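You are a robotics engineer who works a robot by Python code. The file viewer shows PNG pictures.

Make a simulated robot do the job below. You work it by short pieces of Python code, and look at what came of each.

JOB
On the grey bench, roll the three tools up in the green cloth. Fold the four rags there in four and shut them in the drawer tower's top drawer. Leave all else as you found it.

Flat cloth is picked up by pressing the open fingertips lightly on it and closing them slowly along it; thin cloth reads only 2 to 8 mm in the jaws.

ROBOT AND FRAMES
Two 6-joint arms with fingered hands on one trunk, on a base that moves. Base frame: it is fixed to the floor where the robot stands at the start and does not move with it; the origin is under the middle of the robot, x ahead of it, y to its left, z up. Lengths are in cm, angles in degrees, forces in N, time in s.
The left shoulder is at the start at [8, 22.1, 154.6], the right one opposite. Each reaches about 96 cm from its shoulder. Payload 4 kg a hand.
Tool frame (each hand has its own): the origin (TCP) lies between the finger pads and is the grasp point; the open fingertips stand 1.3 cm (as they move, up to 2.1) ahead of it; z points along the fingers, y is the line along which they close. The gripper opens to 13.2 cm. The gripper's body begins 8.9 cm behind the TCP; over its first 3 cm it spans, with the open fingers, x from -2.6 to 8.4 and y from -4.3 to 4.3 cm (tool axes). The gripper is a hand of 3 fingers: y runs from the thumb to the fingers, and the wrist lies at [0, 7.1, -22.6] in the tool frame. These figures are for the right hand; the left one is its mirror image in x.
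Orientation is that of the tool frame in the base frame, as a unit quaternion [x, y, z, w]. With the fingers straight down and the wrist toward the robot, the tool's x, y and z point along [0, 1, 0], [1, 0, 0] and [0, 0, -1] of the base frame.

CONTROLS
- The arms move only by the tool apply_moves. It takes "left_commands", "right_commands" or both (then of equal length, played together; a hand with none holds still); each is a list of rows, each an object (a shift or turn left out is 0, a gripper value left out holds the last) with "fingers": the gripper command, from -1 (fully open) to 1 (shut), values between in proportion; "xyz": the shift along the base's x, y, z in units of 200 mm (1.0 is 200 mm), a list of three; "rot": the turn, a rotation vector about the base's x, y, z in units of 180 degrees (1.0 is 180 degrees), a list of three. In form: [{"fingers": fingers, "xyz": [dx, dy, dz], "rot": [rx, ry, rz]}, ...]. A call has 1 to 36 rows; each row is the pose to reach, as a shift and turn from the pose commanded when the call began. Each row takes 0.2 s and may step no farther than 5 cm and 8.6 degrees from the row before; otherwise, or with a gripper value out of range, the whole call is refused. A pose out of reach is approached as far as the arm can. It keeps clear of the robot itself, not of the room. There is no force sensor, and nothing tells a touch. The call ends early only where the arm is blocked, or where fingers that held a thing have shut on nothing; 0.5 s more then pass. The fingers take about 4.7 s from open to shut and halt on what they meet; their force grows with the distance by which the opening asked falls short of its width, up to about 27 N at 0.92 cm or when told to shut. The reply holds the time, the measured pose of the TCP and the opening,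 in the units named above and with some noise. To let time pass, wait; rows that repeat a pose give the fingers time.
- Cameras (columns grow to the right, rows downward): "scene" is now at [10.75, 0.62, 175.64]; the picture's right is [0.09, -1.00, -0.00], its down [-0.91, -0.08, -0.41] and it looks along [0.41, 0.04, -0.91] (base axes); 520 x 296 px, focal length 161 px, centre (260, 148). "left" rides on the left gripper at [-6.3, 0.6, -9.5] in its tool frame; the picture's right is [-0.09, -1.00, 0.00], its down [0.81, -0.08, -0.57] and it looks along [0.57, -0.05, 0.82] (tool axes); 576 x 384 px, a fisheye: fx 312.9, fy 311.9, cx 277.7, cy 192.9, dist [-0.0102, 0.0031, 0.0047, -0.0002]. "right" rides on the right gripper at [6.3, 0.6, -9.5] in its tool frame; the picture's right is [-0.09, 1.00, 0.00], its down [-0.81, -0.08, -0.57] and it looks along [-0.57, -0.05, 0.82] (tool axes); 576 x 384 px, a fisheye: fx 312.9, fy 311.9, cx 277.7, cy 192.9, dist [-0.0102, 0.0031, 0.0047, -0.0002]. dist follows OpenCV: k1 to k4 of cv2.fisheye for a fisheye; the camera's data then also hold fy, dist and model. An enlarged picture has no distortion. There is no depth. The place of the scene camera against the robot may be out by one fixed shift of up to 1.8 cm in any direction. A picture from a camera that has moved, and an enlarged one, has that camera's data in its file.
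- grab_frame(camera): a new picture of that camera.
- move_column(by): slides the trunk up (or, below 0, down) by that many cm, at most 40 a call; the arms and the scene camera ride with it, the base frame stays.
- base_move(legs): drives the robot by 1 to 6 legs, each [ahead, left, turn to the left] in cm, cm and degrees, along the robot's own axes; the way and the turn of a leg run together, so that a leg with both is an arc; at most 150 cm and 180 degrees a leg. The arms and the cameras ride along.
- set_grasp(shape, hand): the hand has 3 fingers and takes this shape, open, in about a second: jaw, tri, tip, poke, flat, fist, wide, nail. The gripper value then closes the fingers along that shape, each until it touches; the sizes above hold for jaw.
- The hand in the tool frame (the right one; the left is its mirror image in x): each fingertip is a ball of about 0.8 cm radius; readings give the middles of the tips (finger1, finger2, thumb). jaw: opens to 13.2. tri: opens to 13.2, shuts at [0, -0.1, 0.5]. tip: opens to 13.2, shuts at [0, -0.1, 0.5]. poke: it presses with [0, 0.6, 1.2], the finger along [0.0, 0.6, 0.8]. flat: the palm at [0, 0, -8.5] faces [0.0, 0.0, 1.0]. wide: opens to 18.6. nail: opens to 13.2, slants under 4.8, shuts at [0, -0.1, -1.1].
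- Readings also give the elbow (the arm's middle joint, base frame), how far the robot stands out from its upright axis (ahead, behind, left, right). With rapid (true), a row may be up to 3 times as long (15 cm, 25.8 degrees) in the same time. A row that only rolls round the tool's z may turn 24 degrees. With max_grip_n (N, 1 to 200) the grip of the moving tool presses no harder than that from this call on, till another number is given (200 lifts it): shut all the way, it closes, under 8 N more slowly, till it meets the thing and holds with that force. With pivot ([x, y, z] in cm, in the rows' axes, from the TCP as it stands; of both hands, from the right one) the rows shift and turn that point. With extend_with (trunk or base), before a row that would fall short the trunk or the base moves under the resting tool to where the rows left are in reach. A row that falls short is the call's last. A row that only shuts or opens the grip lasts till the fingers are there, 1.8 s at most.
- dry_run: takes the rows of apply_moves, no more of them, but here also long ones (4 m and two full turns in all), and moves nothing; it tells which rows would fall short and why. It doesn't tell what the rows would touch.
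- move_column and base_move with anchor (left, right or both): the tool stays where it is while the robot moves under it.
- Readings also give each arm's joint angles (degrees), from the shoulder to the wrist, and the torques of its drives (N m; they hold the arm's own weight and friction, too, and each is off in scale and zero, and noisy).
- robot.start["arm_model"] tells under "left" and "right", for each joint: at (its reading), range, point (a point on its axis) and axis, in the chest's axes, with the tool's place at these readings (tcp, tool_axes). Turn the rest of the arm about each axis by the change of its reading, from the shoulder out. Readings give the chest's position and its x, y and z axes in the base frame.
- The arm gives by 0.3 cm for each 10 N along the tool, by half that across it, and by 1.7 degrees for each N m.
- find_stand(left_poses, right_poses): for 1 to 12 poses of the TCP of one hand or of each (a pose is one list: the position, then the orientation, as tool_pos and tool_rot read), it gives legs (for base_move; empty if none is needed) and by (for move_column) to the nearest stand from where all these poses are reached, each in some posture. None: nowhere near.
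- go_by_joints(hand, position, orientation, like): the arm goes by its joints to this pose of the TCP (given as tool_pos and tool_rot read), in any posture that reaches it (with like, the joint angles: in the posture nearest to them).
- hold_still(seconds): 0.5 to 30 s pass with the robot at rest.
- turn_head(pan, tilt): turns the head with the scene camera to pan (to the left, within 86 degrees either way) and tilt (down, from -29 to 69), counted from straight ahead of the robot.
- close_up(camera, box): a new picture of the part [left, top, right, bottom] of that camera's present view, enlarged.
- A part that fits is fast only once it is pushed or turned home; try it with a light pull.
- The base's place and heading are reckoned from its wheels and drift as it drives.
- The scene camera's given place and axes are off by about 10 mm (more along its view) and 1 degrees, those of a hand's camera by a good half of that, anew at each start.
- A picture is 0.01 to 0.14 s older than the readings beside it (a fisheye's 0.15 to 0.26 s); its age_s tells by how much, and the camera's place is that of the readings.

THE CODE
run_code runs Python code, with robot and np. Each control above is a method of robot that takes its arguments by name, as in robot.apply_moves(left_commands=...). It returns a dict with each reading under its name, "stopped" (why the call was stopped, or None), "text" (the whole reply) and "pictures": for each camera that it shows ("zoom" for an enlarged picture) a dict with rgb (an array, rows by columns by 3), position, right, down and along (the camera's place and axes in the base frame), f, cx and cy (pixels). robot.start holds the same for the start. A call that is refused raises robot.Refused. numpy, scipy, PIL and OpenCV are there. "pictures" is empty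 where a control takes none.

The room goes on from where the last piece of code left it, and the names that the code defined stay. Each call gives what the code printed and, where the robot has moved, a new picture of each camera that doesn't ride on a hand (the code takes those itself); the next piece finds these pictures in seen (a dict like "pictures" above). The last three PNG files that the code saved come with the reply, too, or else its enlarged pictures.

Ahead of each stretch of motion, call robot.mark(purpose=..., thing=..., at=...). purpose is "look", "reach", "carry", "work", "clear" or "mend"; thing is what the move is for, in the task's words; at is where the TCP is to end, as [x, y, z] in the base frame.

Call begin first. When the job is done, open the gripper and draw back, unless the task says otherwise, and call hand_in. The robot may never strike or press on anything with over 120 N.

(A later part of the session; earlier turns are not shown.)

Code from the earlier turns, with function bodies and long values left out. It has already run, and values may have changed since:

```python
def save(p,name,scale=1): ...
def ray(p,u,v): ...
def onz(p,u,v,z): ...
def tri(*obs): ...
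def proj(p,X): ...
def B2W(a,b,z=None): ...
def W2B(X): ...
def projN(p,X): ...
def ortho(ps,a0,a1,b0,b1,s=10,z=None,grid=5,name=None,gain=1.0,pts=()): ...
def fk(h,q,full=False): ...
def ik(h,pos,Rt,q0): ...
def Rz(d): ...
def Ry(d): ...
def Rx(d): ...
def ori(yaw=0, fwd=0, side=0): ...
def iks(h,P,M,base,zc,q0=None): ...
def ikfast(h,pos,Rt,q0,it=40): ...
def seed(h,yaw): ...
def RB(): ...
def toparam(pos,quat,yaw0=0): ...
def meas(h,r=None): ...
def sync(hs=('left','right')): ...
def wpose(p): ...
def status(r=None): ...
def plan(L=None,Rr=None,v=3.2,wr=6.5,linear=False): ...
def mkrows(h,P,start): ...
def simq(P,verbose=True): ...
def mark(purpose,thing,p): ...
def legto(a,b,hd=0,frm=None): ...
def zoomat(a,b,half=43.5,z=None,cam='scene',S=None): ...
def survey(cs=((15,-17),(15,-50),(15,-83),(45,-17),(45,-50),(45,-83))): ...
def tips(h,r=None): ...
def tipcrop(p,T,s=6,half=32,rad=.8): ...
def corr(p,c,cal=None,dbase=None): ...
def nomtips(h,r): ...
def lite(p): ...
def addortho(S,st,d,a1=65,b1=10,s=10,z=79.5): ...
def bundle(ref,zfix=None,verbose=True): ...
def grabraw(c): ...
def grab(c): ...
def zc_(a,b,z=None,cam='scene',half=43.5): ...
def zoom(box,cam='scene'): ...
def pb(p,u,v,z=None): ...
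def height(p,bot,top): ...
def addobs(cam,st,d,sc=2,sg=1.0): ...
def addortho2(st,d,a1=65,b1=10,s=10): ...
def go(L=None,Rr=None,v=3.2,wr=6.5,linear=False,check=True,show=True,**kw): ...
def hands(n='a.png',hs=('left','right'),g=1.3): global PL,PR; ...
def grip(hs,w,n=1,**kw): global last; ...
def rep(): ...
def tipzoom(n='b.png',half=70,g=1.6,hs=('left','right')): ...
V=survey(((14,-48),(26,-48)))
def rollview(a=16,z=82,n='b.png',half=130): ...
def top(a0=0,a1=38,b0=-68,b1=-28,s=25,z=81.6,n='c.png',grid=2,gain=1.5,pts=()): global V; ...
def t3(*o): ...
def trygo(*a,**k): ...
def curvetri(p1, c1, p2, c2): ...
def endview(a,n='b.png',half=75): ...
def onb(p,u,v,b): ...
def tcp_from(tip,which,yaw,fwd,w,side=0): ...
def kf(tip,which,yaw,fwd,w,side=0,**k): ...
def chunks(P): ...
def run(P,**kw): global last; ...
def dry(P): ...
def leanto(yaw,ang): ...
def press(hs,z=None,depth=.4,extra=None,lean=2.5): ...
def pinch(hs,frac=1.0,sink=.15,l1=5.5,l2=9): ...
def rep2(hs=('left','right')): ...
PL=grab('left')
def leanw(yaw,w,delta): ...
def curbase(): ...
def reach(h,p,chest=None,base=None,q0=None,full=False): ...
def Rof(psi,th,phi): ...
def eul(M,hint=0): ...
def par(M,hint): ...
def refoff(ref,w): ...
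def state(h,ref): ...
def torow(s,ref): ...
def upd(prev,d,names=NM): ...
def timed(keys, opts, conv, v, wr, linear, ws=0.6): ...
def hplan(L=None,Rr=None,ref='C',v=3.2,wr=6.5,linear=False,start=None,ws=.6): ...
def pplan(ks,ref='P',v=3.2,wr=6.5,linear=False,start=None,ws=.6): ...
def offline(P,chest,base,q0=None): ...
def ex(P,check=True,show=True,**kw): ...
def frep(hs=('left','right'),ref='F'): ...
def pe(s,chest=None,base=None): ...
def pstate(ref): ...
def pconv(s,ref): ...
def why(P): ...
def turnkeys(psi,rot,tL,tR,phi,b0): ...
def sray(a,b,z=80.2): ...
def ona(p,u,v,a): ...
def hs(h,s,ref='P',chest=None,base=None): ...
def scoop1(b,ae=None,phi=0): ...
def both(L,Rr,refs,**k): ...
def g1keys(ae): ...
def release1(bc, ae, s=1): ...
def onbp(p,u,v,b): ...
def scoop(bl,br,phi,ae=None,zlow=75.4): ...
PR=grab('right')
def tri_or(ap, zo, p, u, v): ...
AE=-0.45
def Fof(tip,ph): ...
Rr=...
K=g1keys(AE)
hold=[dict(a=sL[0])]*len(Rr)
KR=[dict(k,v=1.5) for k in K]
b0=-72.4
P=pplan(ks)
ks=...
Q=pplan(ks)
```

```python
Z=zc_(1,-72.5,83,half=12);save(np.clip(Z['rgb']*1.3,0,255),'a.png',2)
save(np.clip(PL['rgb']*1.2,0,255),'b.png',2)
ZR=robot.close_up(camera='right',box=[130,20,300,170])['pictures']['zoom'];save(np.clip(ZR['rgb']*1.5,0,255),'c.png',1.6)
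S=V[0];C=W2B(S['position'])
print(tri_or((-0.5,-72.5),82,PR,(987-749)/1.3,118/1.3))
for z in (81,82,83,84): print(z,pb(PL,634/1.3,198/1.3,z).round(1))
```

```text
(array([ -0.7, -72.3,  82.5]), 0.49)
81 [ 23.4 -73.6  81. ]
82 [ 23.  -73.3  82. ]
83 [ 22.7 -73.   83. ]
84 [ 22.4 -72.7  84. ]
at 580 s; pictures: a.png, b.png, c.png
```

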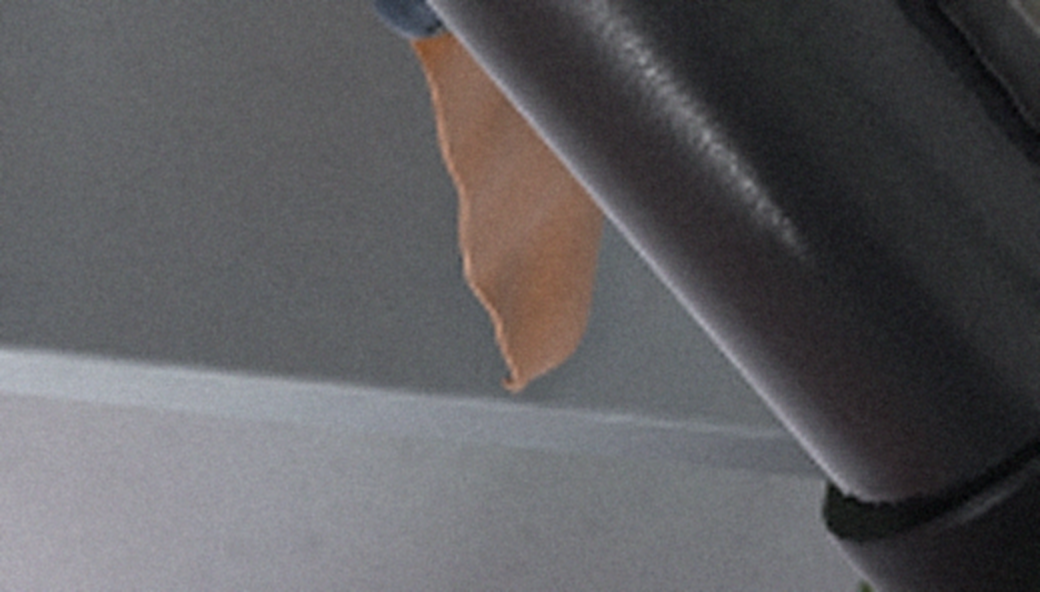

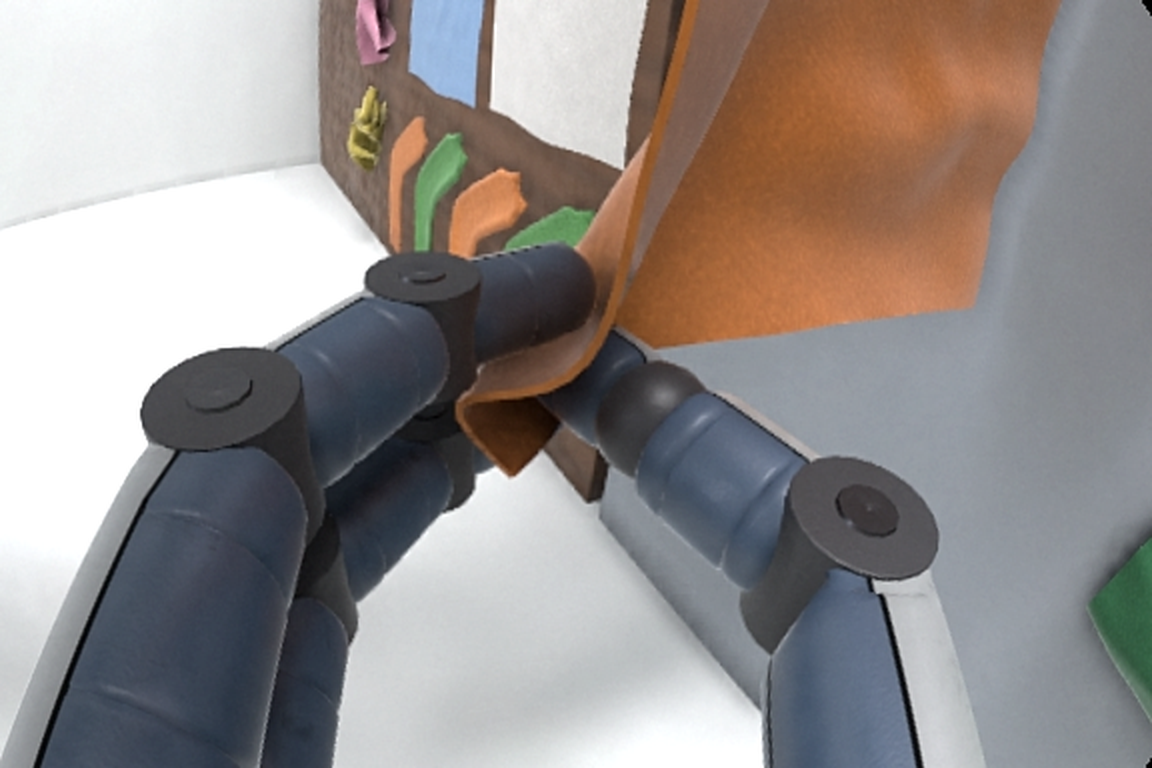

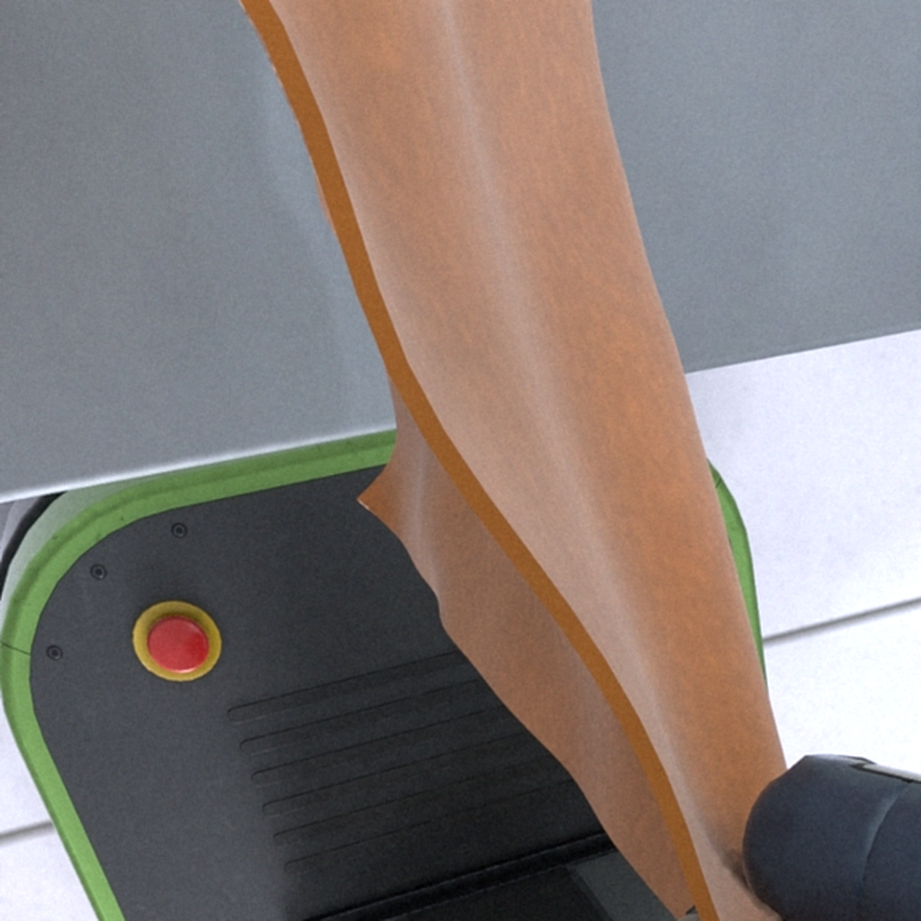

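```python
ks=[dict(a=AE+8.0,b=b0-1.6,z=103.3,tilt=-.3,v=1.5),dict(b=b0-5,z=101.1,v=1.8),dict(a=AE+8.6,b=b0-15.7,z=91.4,th=38,tw=25,tilt=0,v=2.2)]
P=pplan(ks);print(why(P))
mark('work','orange rag',[AE+8.6,b0-15.7,91.4])
ex(P,show=False);frep();hands('b.png');top(-10,30,-100,-60,z=80.3,n='a.png',s=28)
```

```text
OK
  left d [-0.07 -0.05  0.03 -0.02 -0.05 -0.04] w 0.0 F [ 18.06 -88.24  91.54] dz12 0.08 T [ 18.22 -87.92  91.22] tool [[0.08, 0.32], [0.2, 0.59], [-0.31, 0.41]]
  right d [-0.   -0.05  0.09 -0.11 -0.15 -0.2 ] w 0.43 F [ -1.93 -88.53  91.86] dz12 -0.10 T [ -1.99 -87.79  91.71] tool [[0.59, 0.38], [0.41, 0.19], [-0.23, 0.1]]
at 584 s; pictures: scene, b.png, a.png
```

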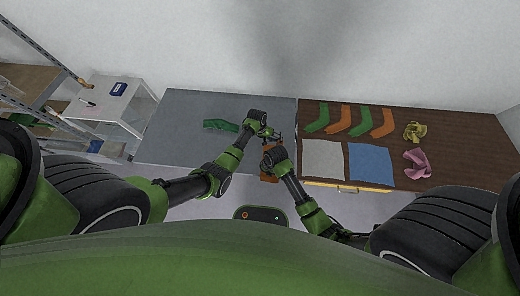

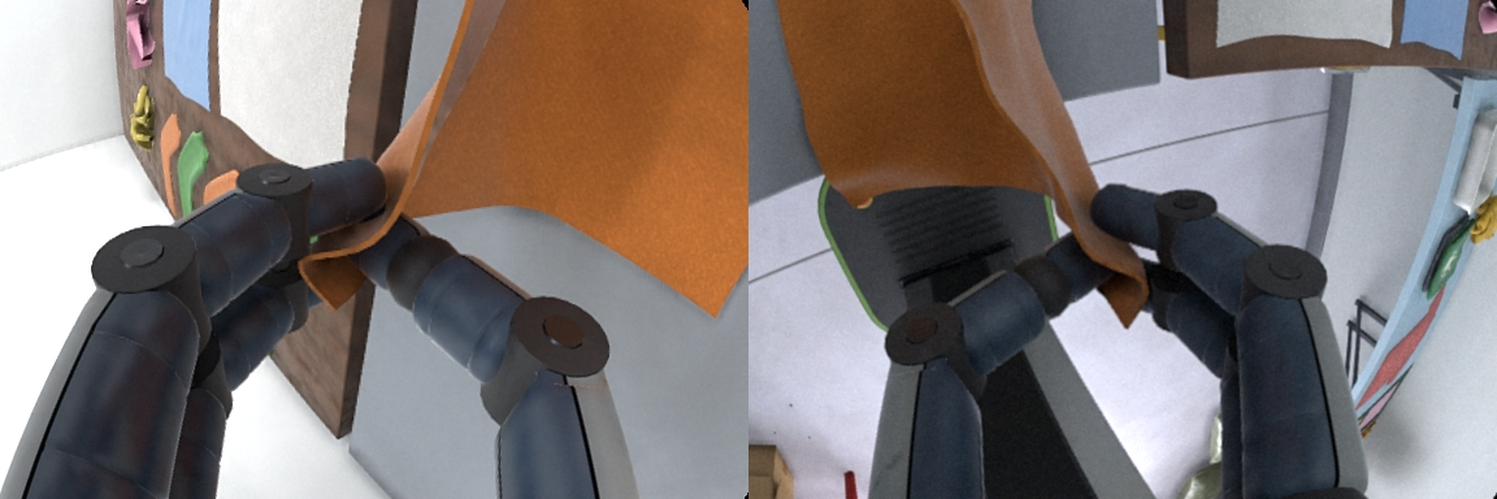

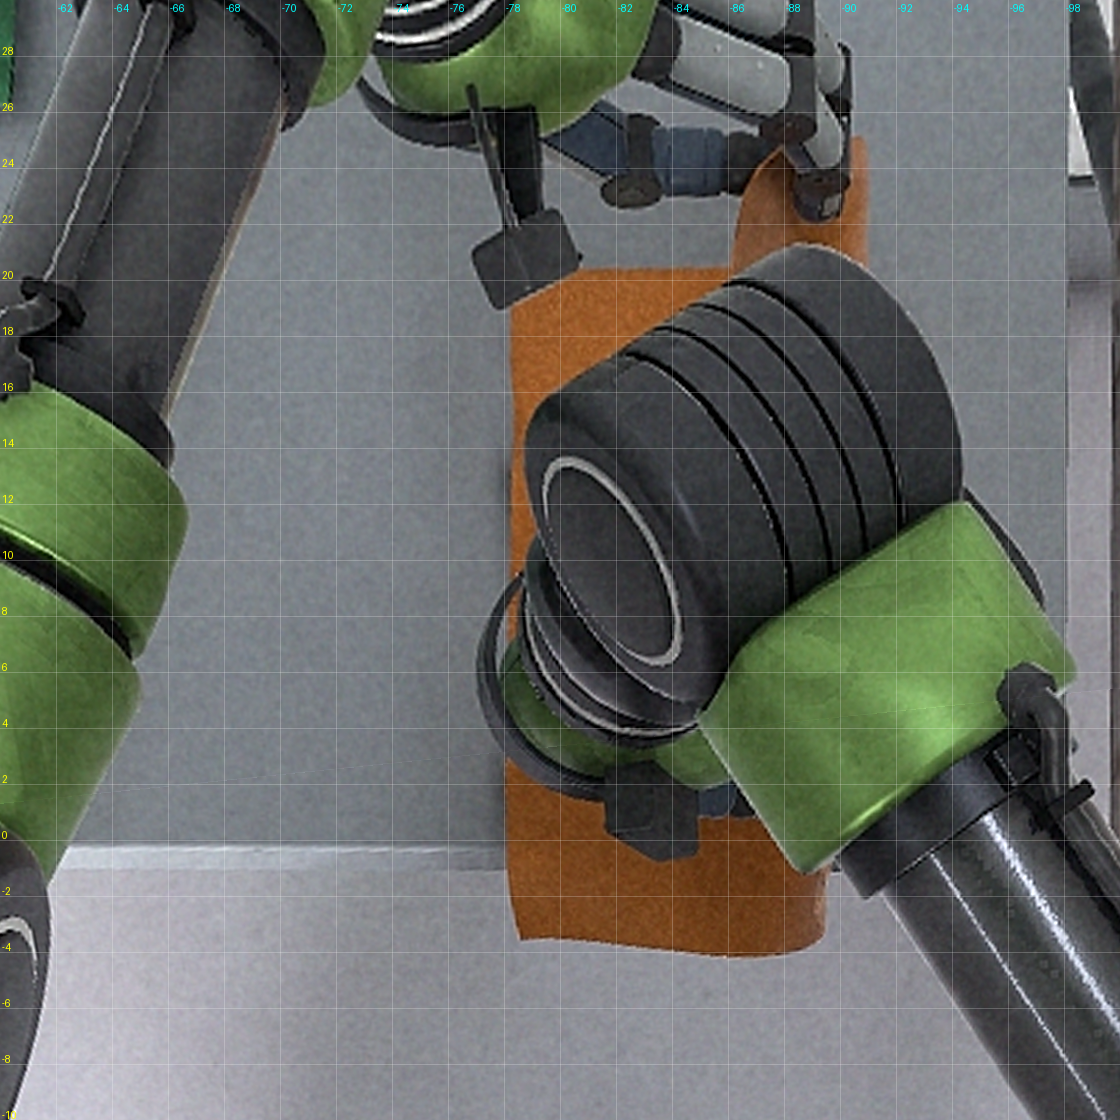

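```python
ks=[dict(b=-86.4,z=89.2,th=36,tw=21,v=1.8),dict(b=-83.0,z=85.0,v=1.6),dict(a=AE+8.55,b=-80.7,z=82.0,th=33,tw=14,v=1.2)]
P=pplan(ks);print(why(P))
mark('work','orange rag',[AE+8.55,-80.7,82])
ex(P,show=False);frep();hands('b.png');top(-10,30,-100,-60,z=80.5,n='a.png',s=28)
```

```text
OK
  left d [-0.05 -0.06  0.11 -0.06  0.22  0.2 ] w 0.0 F [ 18.03 -80.87  82.19] dz12 0.12 T [ 18.19 -80.49  81.94] tool [[0.08, 0.32], [0.2, 0.59], [-0.31, 0.41]]
  right d [-0.05 -0.03  0.18 -0.11 -0.09 -0.07] w 0.43 F [ -2.02 -81.11  82.54] dz12 -0.09 T [ -2.08 -80.37  82.39] tool [[0.59, 0.38], [0.41, 0.19], [-0.23, 0.1]]
at 587 s; pictures: scene, b.png, a.png
```

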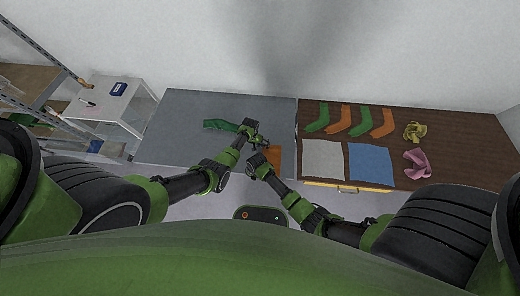

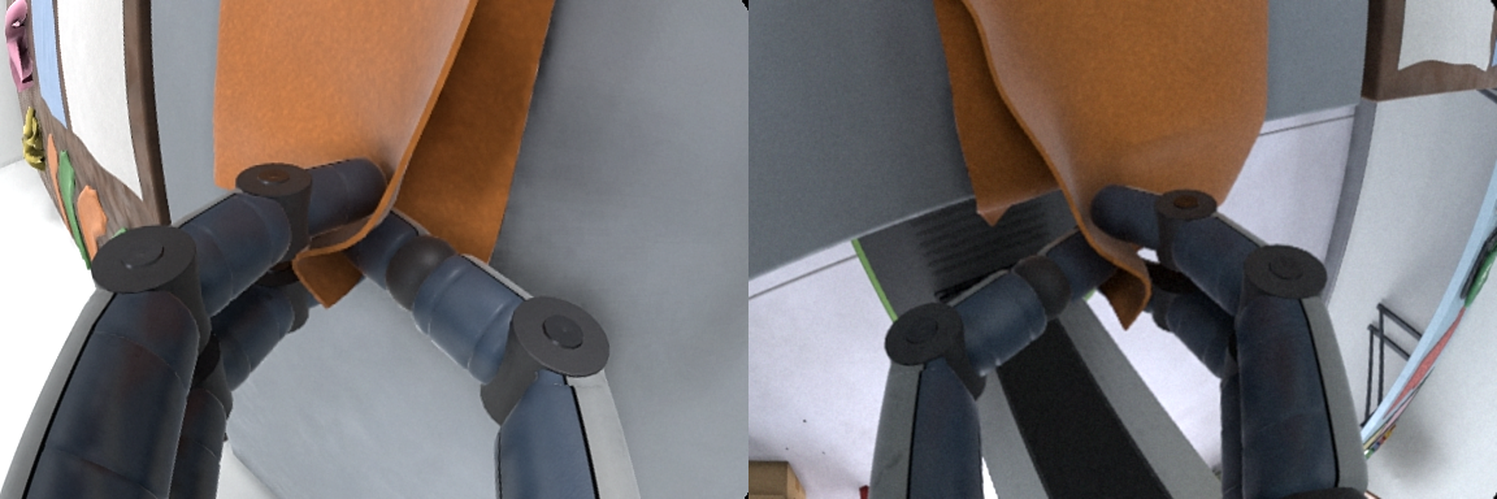

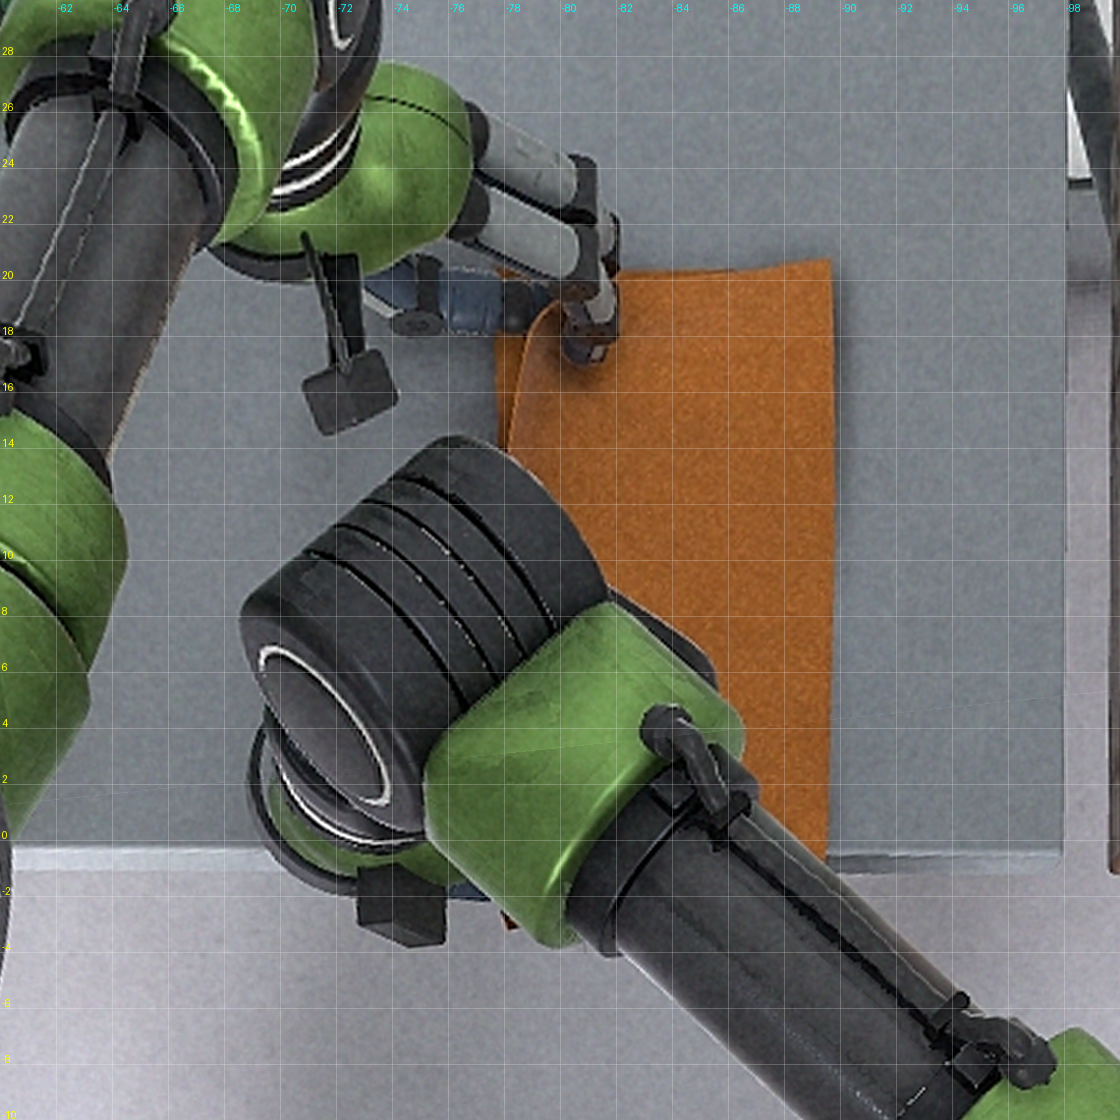

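```python
bc=-83.6
L,Rr=release1(bc,AE,1)
L[0]['db']=.2;Rr[0]['db']=.2
P=hplan(L,Rr,'T');print(why(P))
mark('clear','orange rag',[AE-5,bc,85])
ex(P,show=False);frep();hands('b.png');top(-10,30,-100,-60,z=80.5,n='a.png',s=28)
```

```text
OK
  left d [-0.14 -0.04  0.14 -0.22 -0.13 -0.16] w 5.88 F [ -1.96 -77.34  90.64] dz12 0.59 T [ -5.92 -77.3   84.11] tool [[3.7, 0.58], [3.69, 0.5], [-3.94, 0.38]]
  right d [-0.07 -0.01  0.16 -0.22  0.03 -0.08] w 5.95 F [ -1.9  -89.74  90.72] dz12 0.69 T [ -5.83 -89.78  84.19] tool [[3.78, 0.52], [3.7, 0.55], [-3.88, 0.4]]
at 594 s; pictures: scene, b.png, a.png
```

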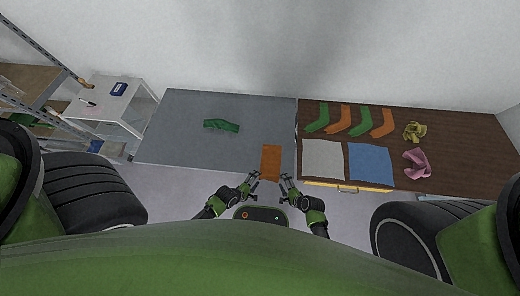

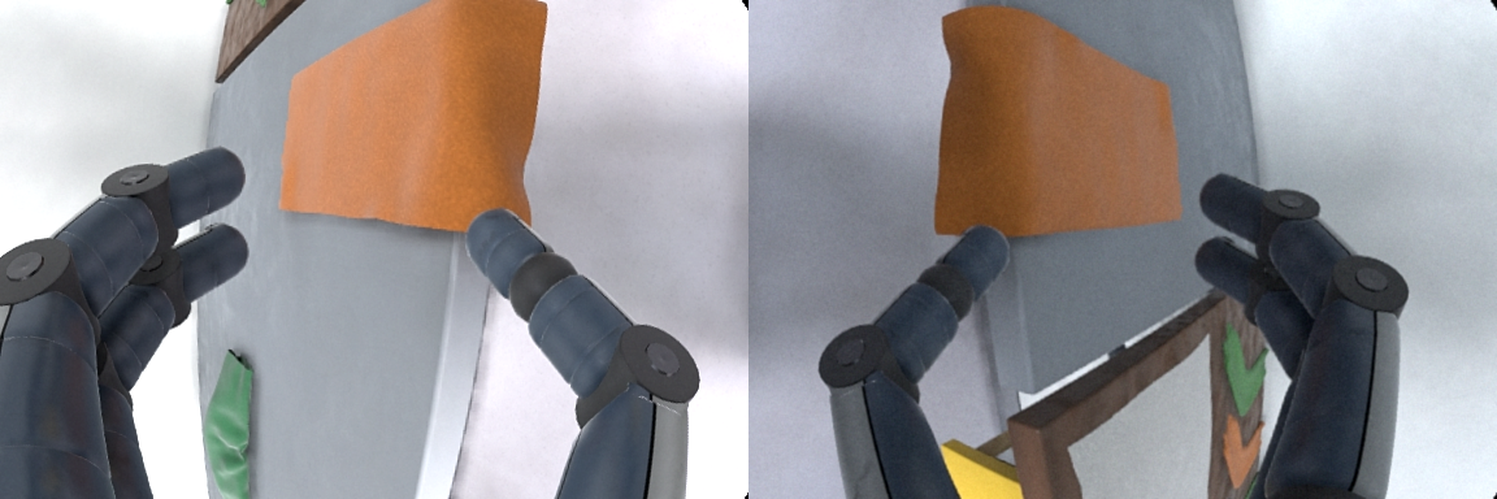

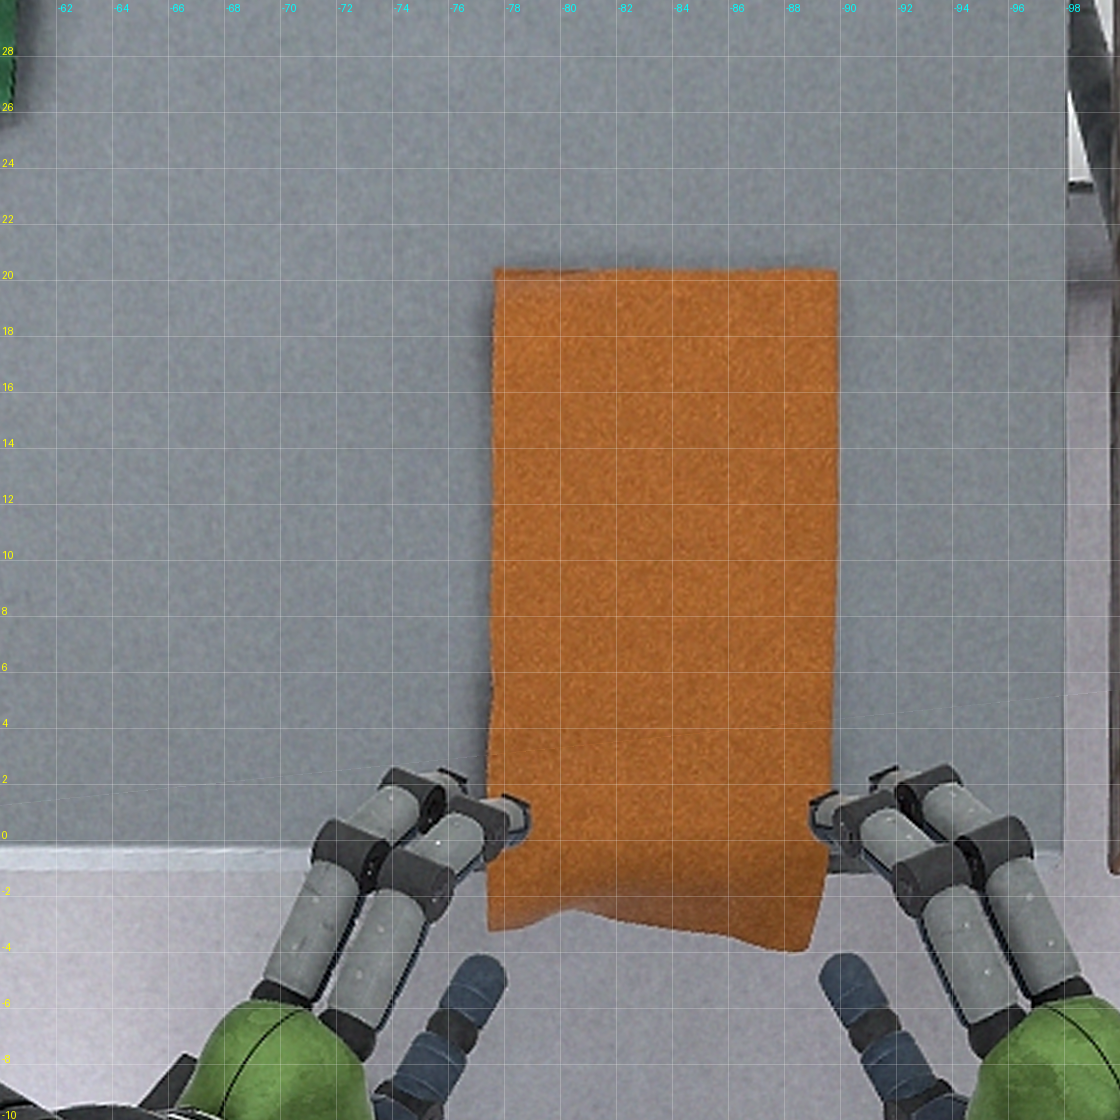

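```python
S=V[0];C=W2B(S['position'])
print('R',tri_or((-3.9,-88.8),80.5,PL,547/1.3,5/1.3),tri_or((-3.9,-88.8),80.5,PR,(936-749)/1.3,232/1.3))
print('L',tri_or((-3.25,-77.4),80.5,PR,(943-749)/1.3,18/1.3))
print('M',tri_or((-2.45,-80.5),80.5,PR,(952-749)/1.3,68/1.3),tri_or((-2.45,-80.5),80.5,PL,523/1.3,170/1.3))
```

```text
R (array([ -3.1, -89.1,  77.2]), 0.05) (array([ -3.1, -89. ,  77.2]), 0.18)
L (array([ -2.5, -77.3,  77.5]), 0.02)
M (array([ -1.8, -80.4,  77.6]), 0.29) (array([ -1.6, -80.5,  77.1]), 0.09)
at 594 s; pictures: none, as the robot has not moved
```

```python
L,Rr=scoop(-79.4,-87.3,29,zlow=75.2)
P=hplan(L,Rr,'T',v=1.6);print(why(P),len(P['left']))
mark('reach','orange rag',[AE-.6,-83.4,81.3])
ex(P,show=False);frep();hands('b.png');top(-10,30,-100,-60,z=80.5,n='a.png',s=28)
```

```text
OK 21
  left d [-0.13 -0.1   0.11  0.12 -0.11  0.16] w 0.81 F [ -1.08 -79.42  82.05] dz12 0.41 T [ -1.83 -79.31  81.12] tool [[0.56, 0.31], [0.71, 0.27], [-0.54, 0.04]]
  right d [-0.01 -0.01  0.11  0.24 -0.04  0.22] w 0.0 F [ -0.88 -87.26  81.78] dz12 0.61 T [ -1.86 -87.24  80.31] tool [[0.48, 0.54], [0.39, 0.53], [-1.33, 0.39]]
at 600 s; pictures: scene, b.png, a.png
```

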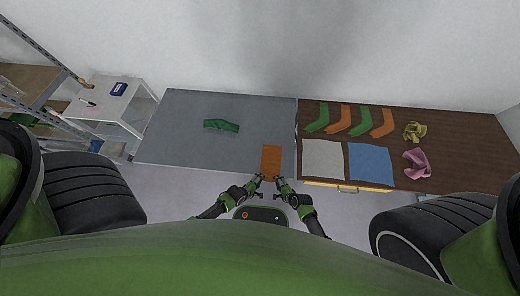

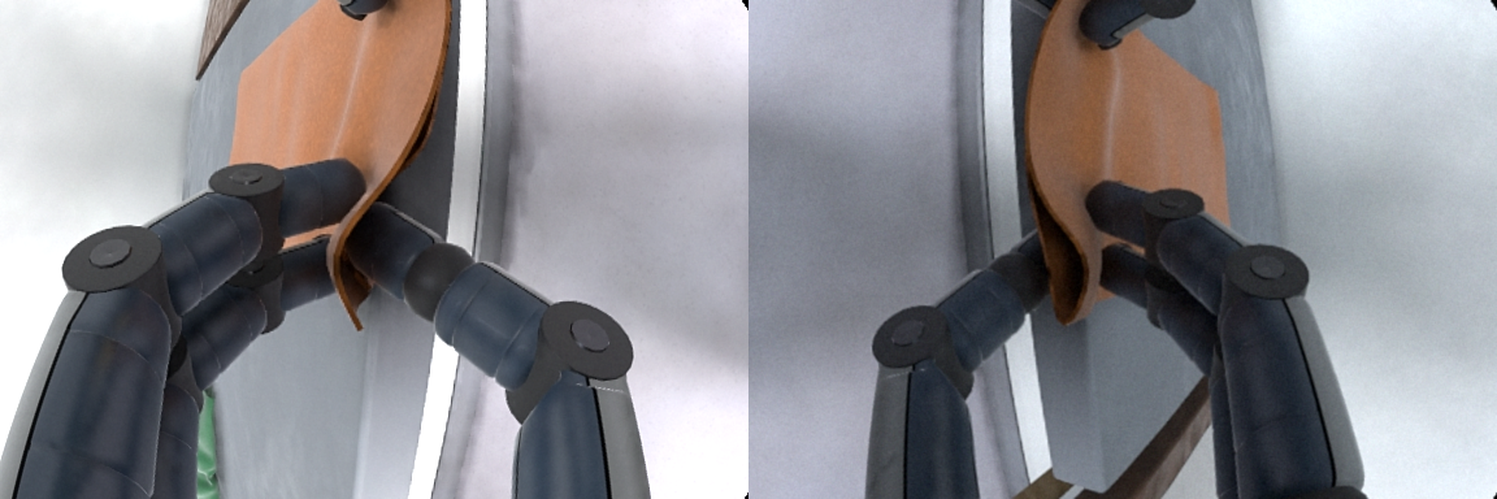

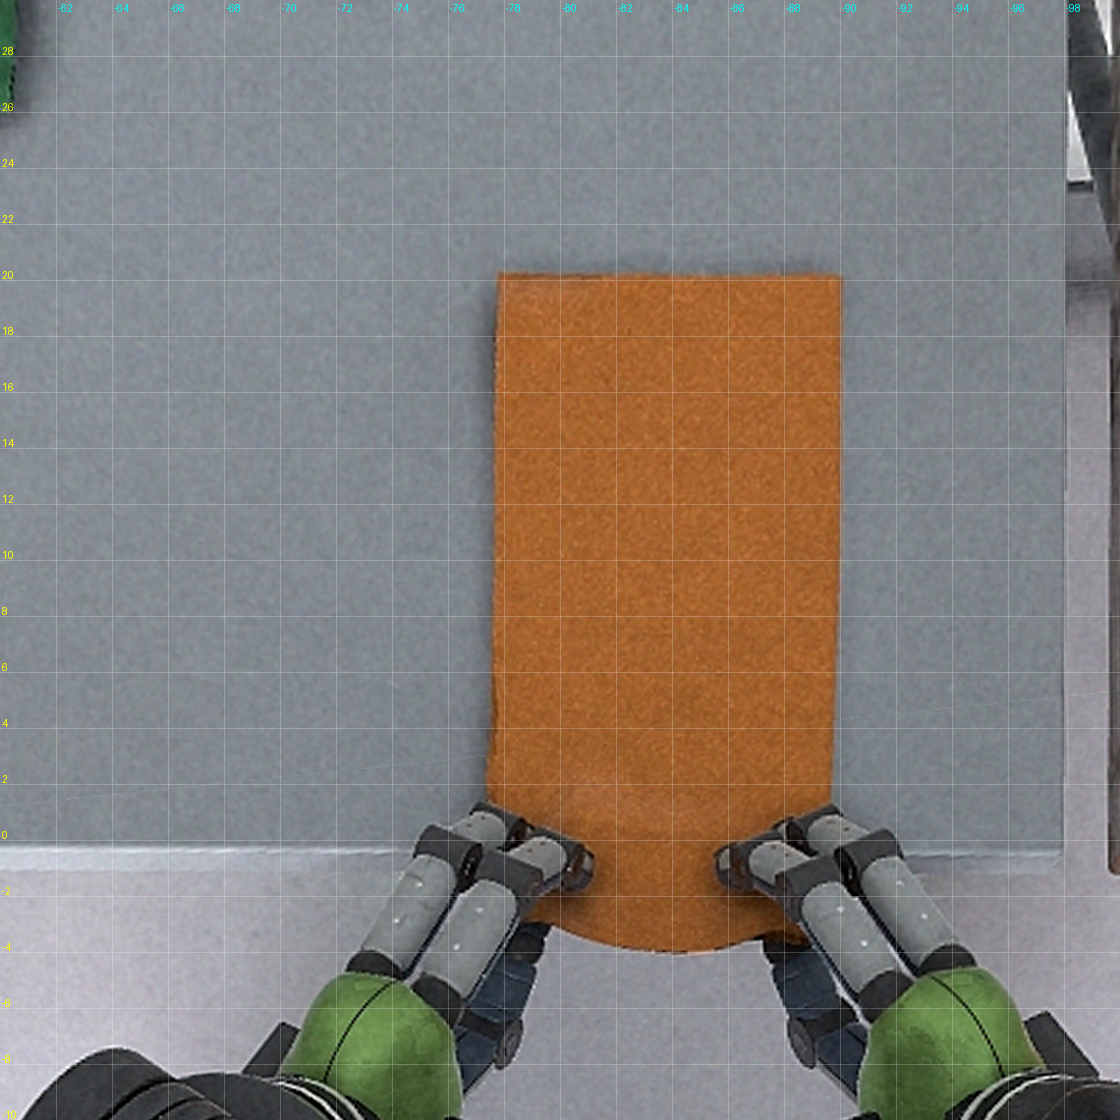

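```python
mark('work','orange rag',[AE+.3,-83.5,89.2])
grip(['right'],0,n=2)
ks=[dict(a=AE-3.5,b=-83.5,z=83.2,th=56,rot=0,v=1.4),dict(a=AE-8.8,z=89.1,th=46,v=1.8),dict(a=AE-5.1,z=90.8,th=39,v=1.8),dict(a=AE+.3,z=89.2,th=28,v=1.8)]
P=pplan(ks);print(why(P))
ex(P,show=False);frep();hands('b.png');top(-12,24,-100,-66,z=80.5,n='a.png',s=30)
```

```text
[('right', 0.0, [[1.22, 0.39, 0.57], [-1.15, 0.37, 0.49], [-0.02, -1.16, 0.36]])] None
OK
  left d [-0.07 -0.06  0.14 -0.09 -0.07  0.17] w 0.81 F [  0.28 -79.54  89.75] dz12 0.95 T [ -0.86 -79.42  89.4 ] tool [[0.56, 0.31], [0.71, 0.27], [-0.54, 0.04]]
  right d [ 0.05 -0.03  0.17 -0.14  0.17  0.14] w 0.0 F [  0.26 -87.39  89.51] dz12 0.97 T [ -1.1  -87.47  88.88] tool [[0.39, 0.57], [0.37, 0.49], [-1.12, 0.41]]
at 604 s; pictures: scene, b.png, a.png
```

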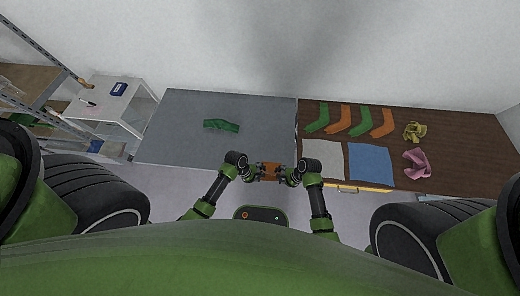

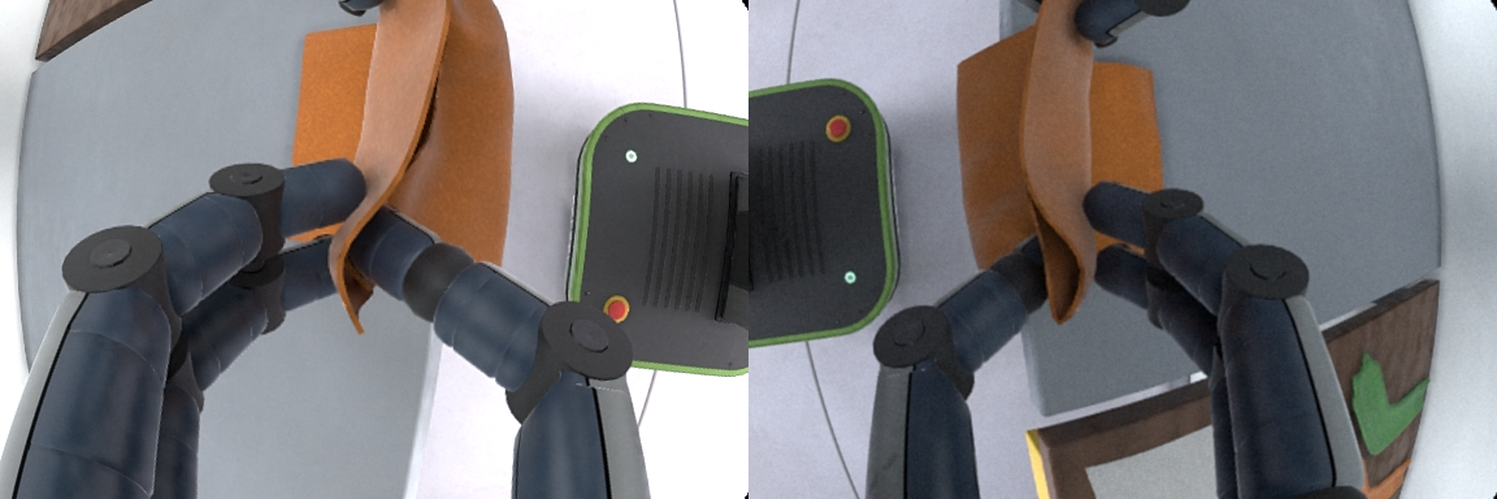

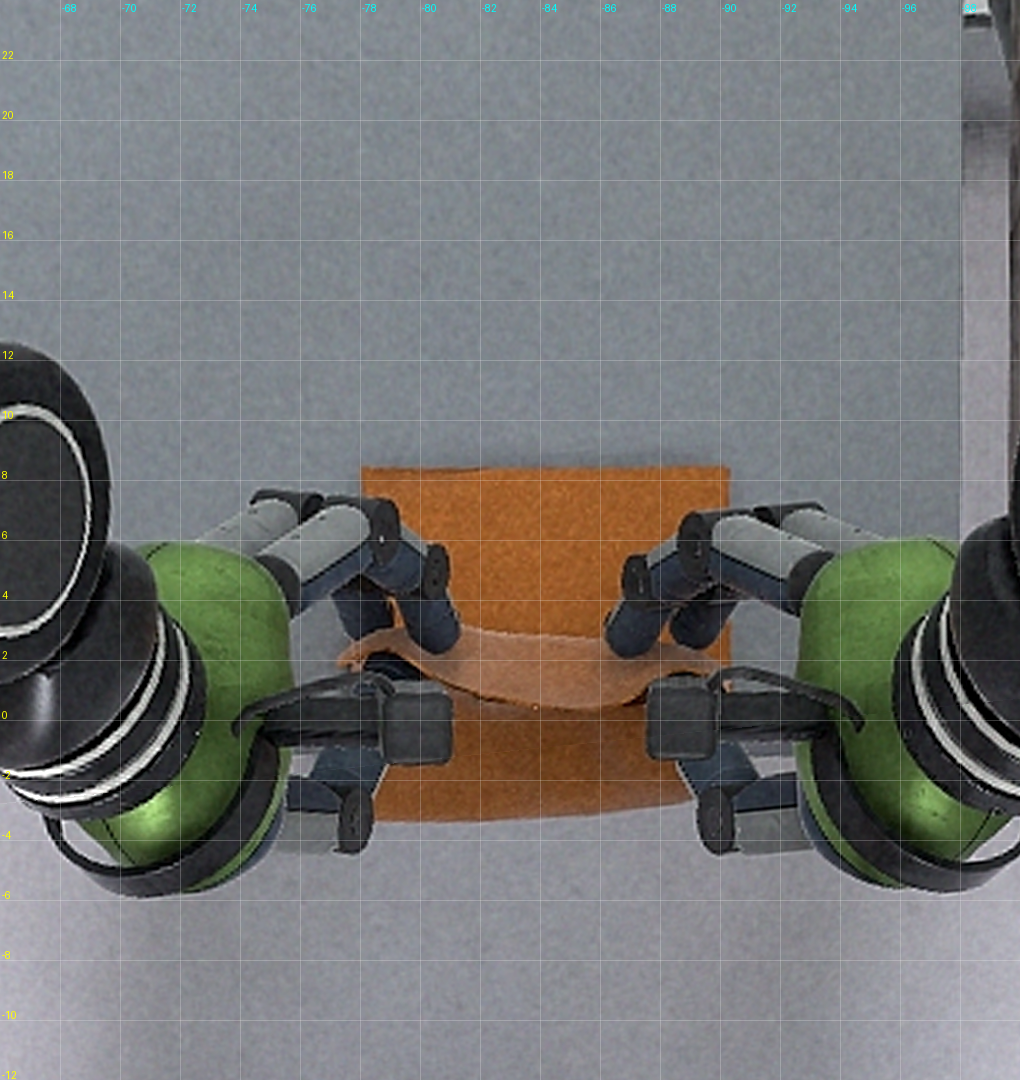

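```python
ks=[dict(a=2.4,b=-83.8,z=86.3,th=16,v=1.6),dict(a=4.55,b=-84.0,z=82.7,th=5,v=1.2)]
P=pplan(ks);print(why(P));simq(P)
mark('work','orange rag',[4.55,-84,82.7])
ex(P,show=False);frep();hands('b.png');top(-12,24,-100,-66,z=80.9,n='a.png',s=30)
```

```text
OK
left rows 7 ik err 0.00 min [ -21.  -13.   72.   28. -106.    5.] max [-16.   5. 101.  32. -98.   6.] end [ -16.    5.   72.   32. -106.    5.]
right rows 7 ik err 0.00 min [  -8.  -16.   75.   25. -112.   -5.] max [  -5.    2.  103.   27. -103.   -4.] end [  -5.    2.   75.   27. -112.   -5.]
  left d [-0.06 -0.07  0.06  0.11 -0.13  0.17] w 0.78 F [  5.12 -80.05  82.94] dz12 1.14 T [  3.93 -79.93  83.06] tool [[0.56, 0.31], [0.71, 0.27], [-0.54, 0.04]]
  right d [-0.04  0.02  0.11 -0.06  0.22  0.17] w 0.0 F [  4.89 -87.84  82.79] dz12 1.08 T [  3.39 -87.92  82.74] tool [[0.39, 0.57], [0.37, 0.49], [-1.12, 0.41]]
at 606 s; pictures: scene, b.png, a.png
```

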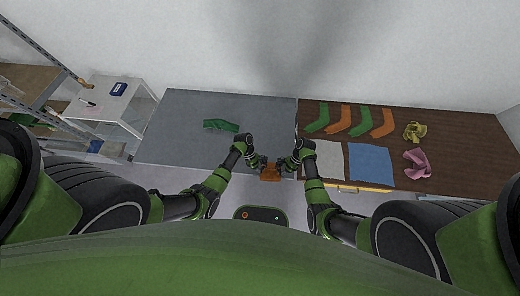

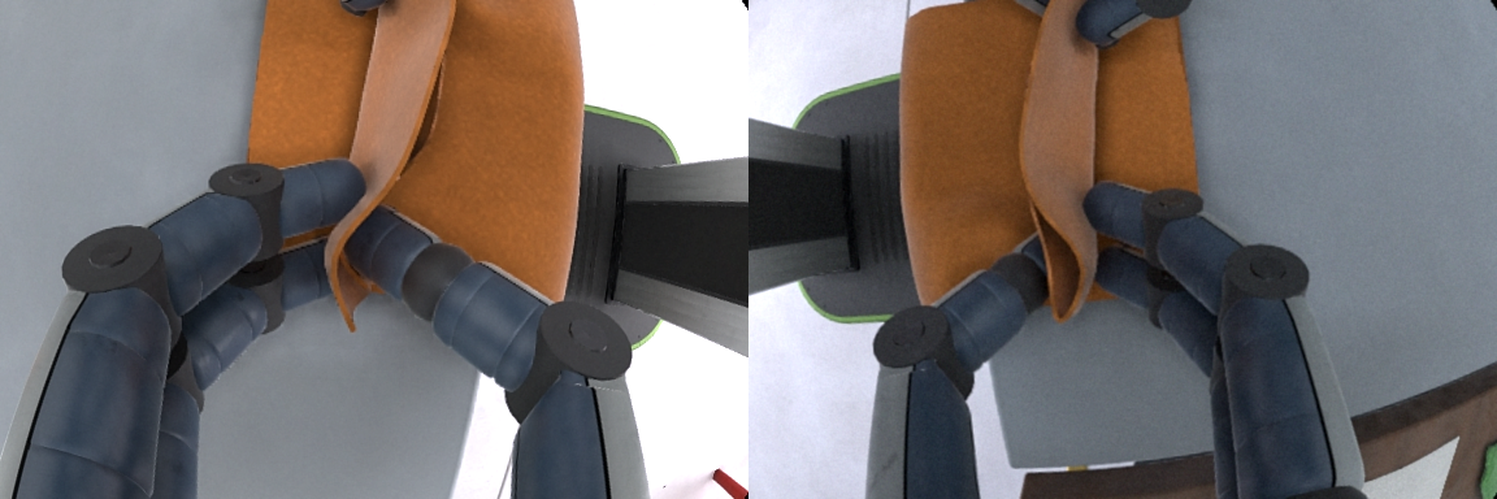

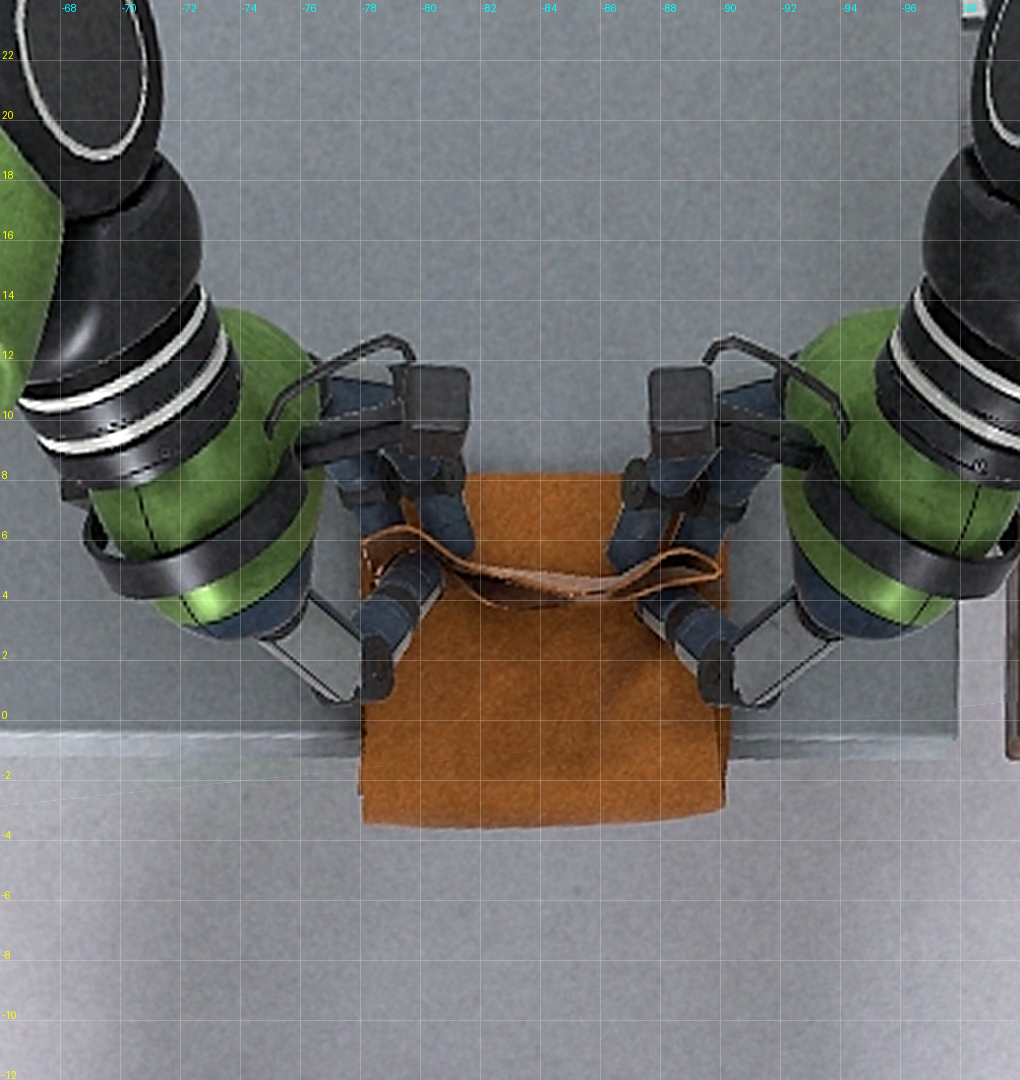

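```python
ks=[dict(w=3.2,z=82.6,n=5),dict(da=3.0,z=82.5,th=15,w=3.3,v=.8),dict(da=.3,z=87,th=24,d=11,v=1.8)]
P=pplan(ks,'T');print(why(P))
mark('clear','orange rag',[9,-84,88])
ex(P,show=False);frep();hands('b.png');top(-12,24,-100,-66,z=80.9,n='a.png',s=30)
```

```text
OK
  left d [-0.06 -0.06  0.11 -0.28 -0.02 -0.08] w 3.23 F [ 11.5  -78.67  89.07] dz12 1.08 T [  6.89 -78.52  87.14] tool [[2.47, 0.52], [2.43, 0.54], [-2.54, 0.36]]
  right d [-0.1  -0.03  0.14 -0.08  0.17  0.01] w 3.33 F [ 11.47 -89.44  89.05] dz12 1.05 T [  6.88 -89.54  87.1 ] tool [[2.45, 0.58], [2.45, 0.57], [-2.54, 0.43]]
at 610 s; pictures: scene, b.png, a.png
```

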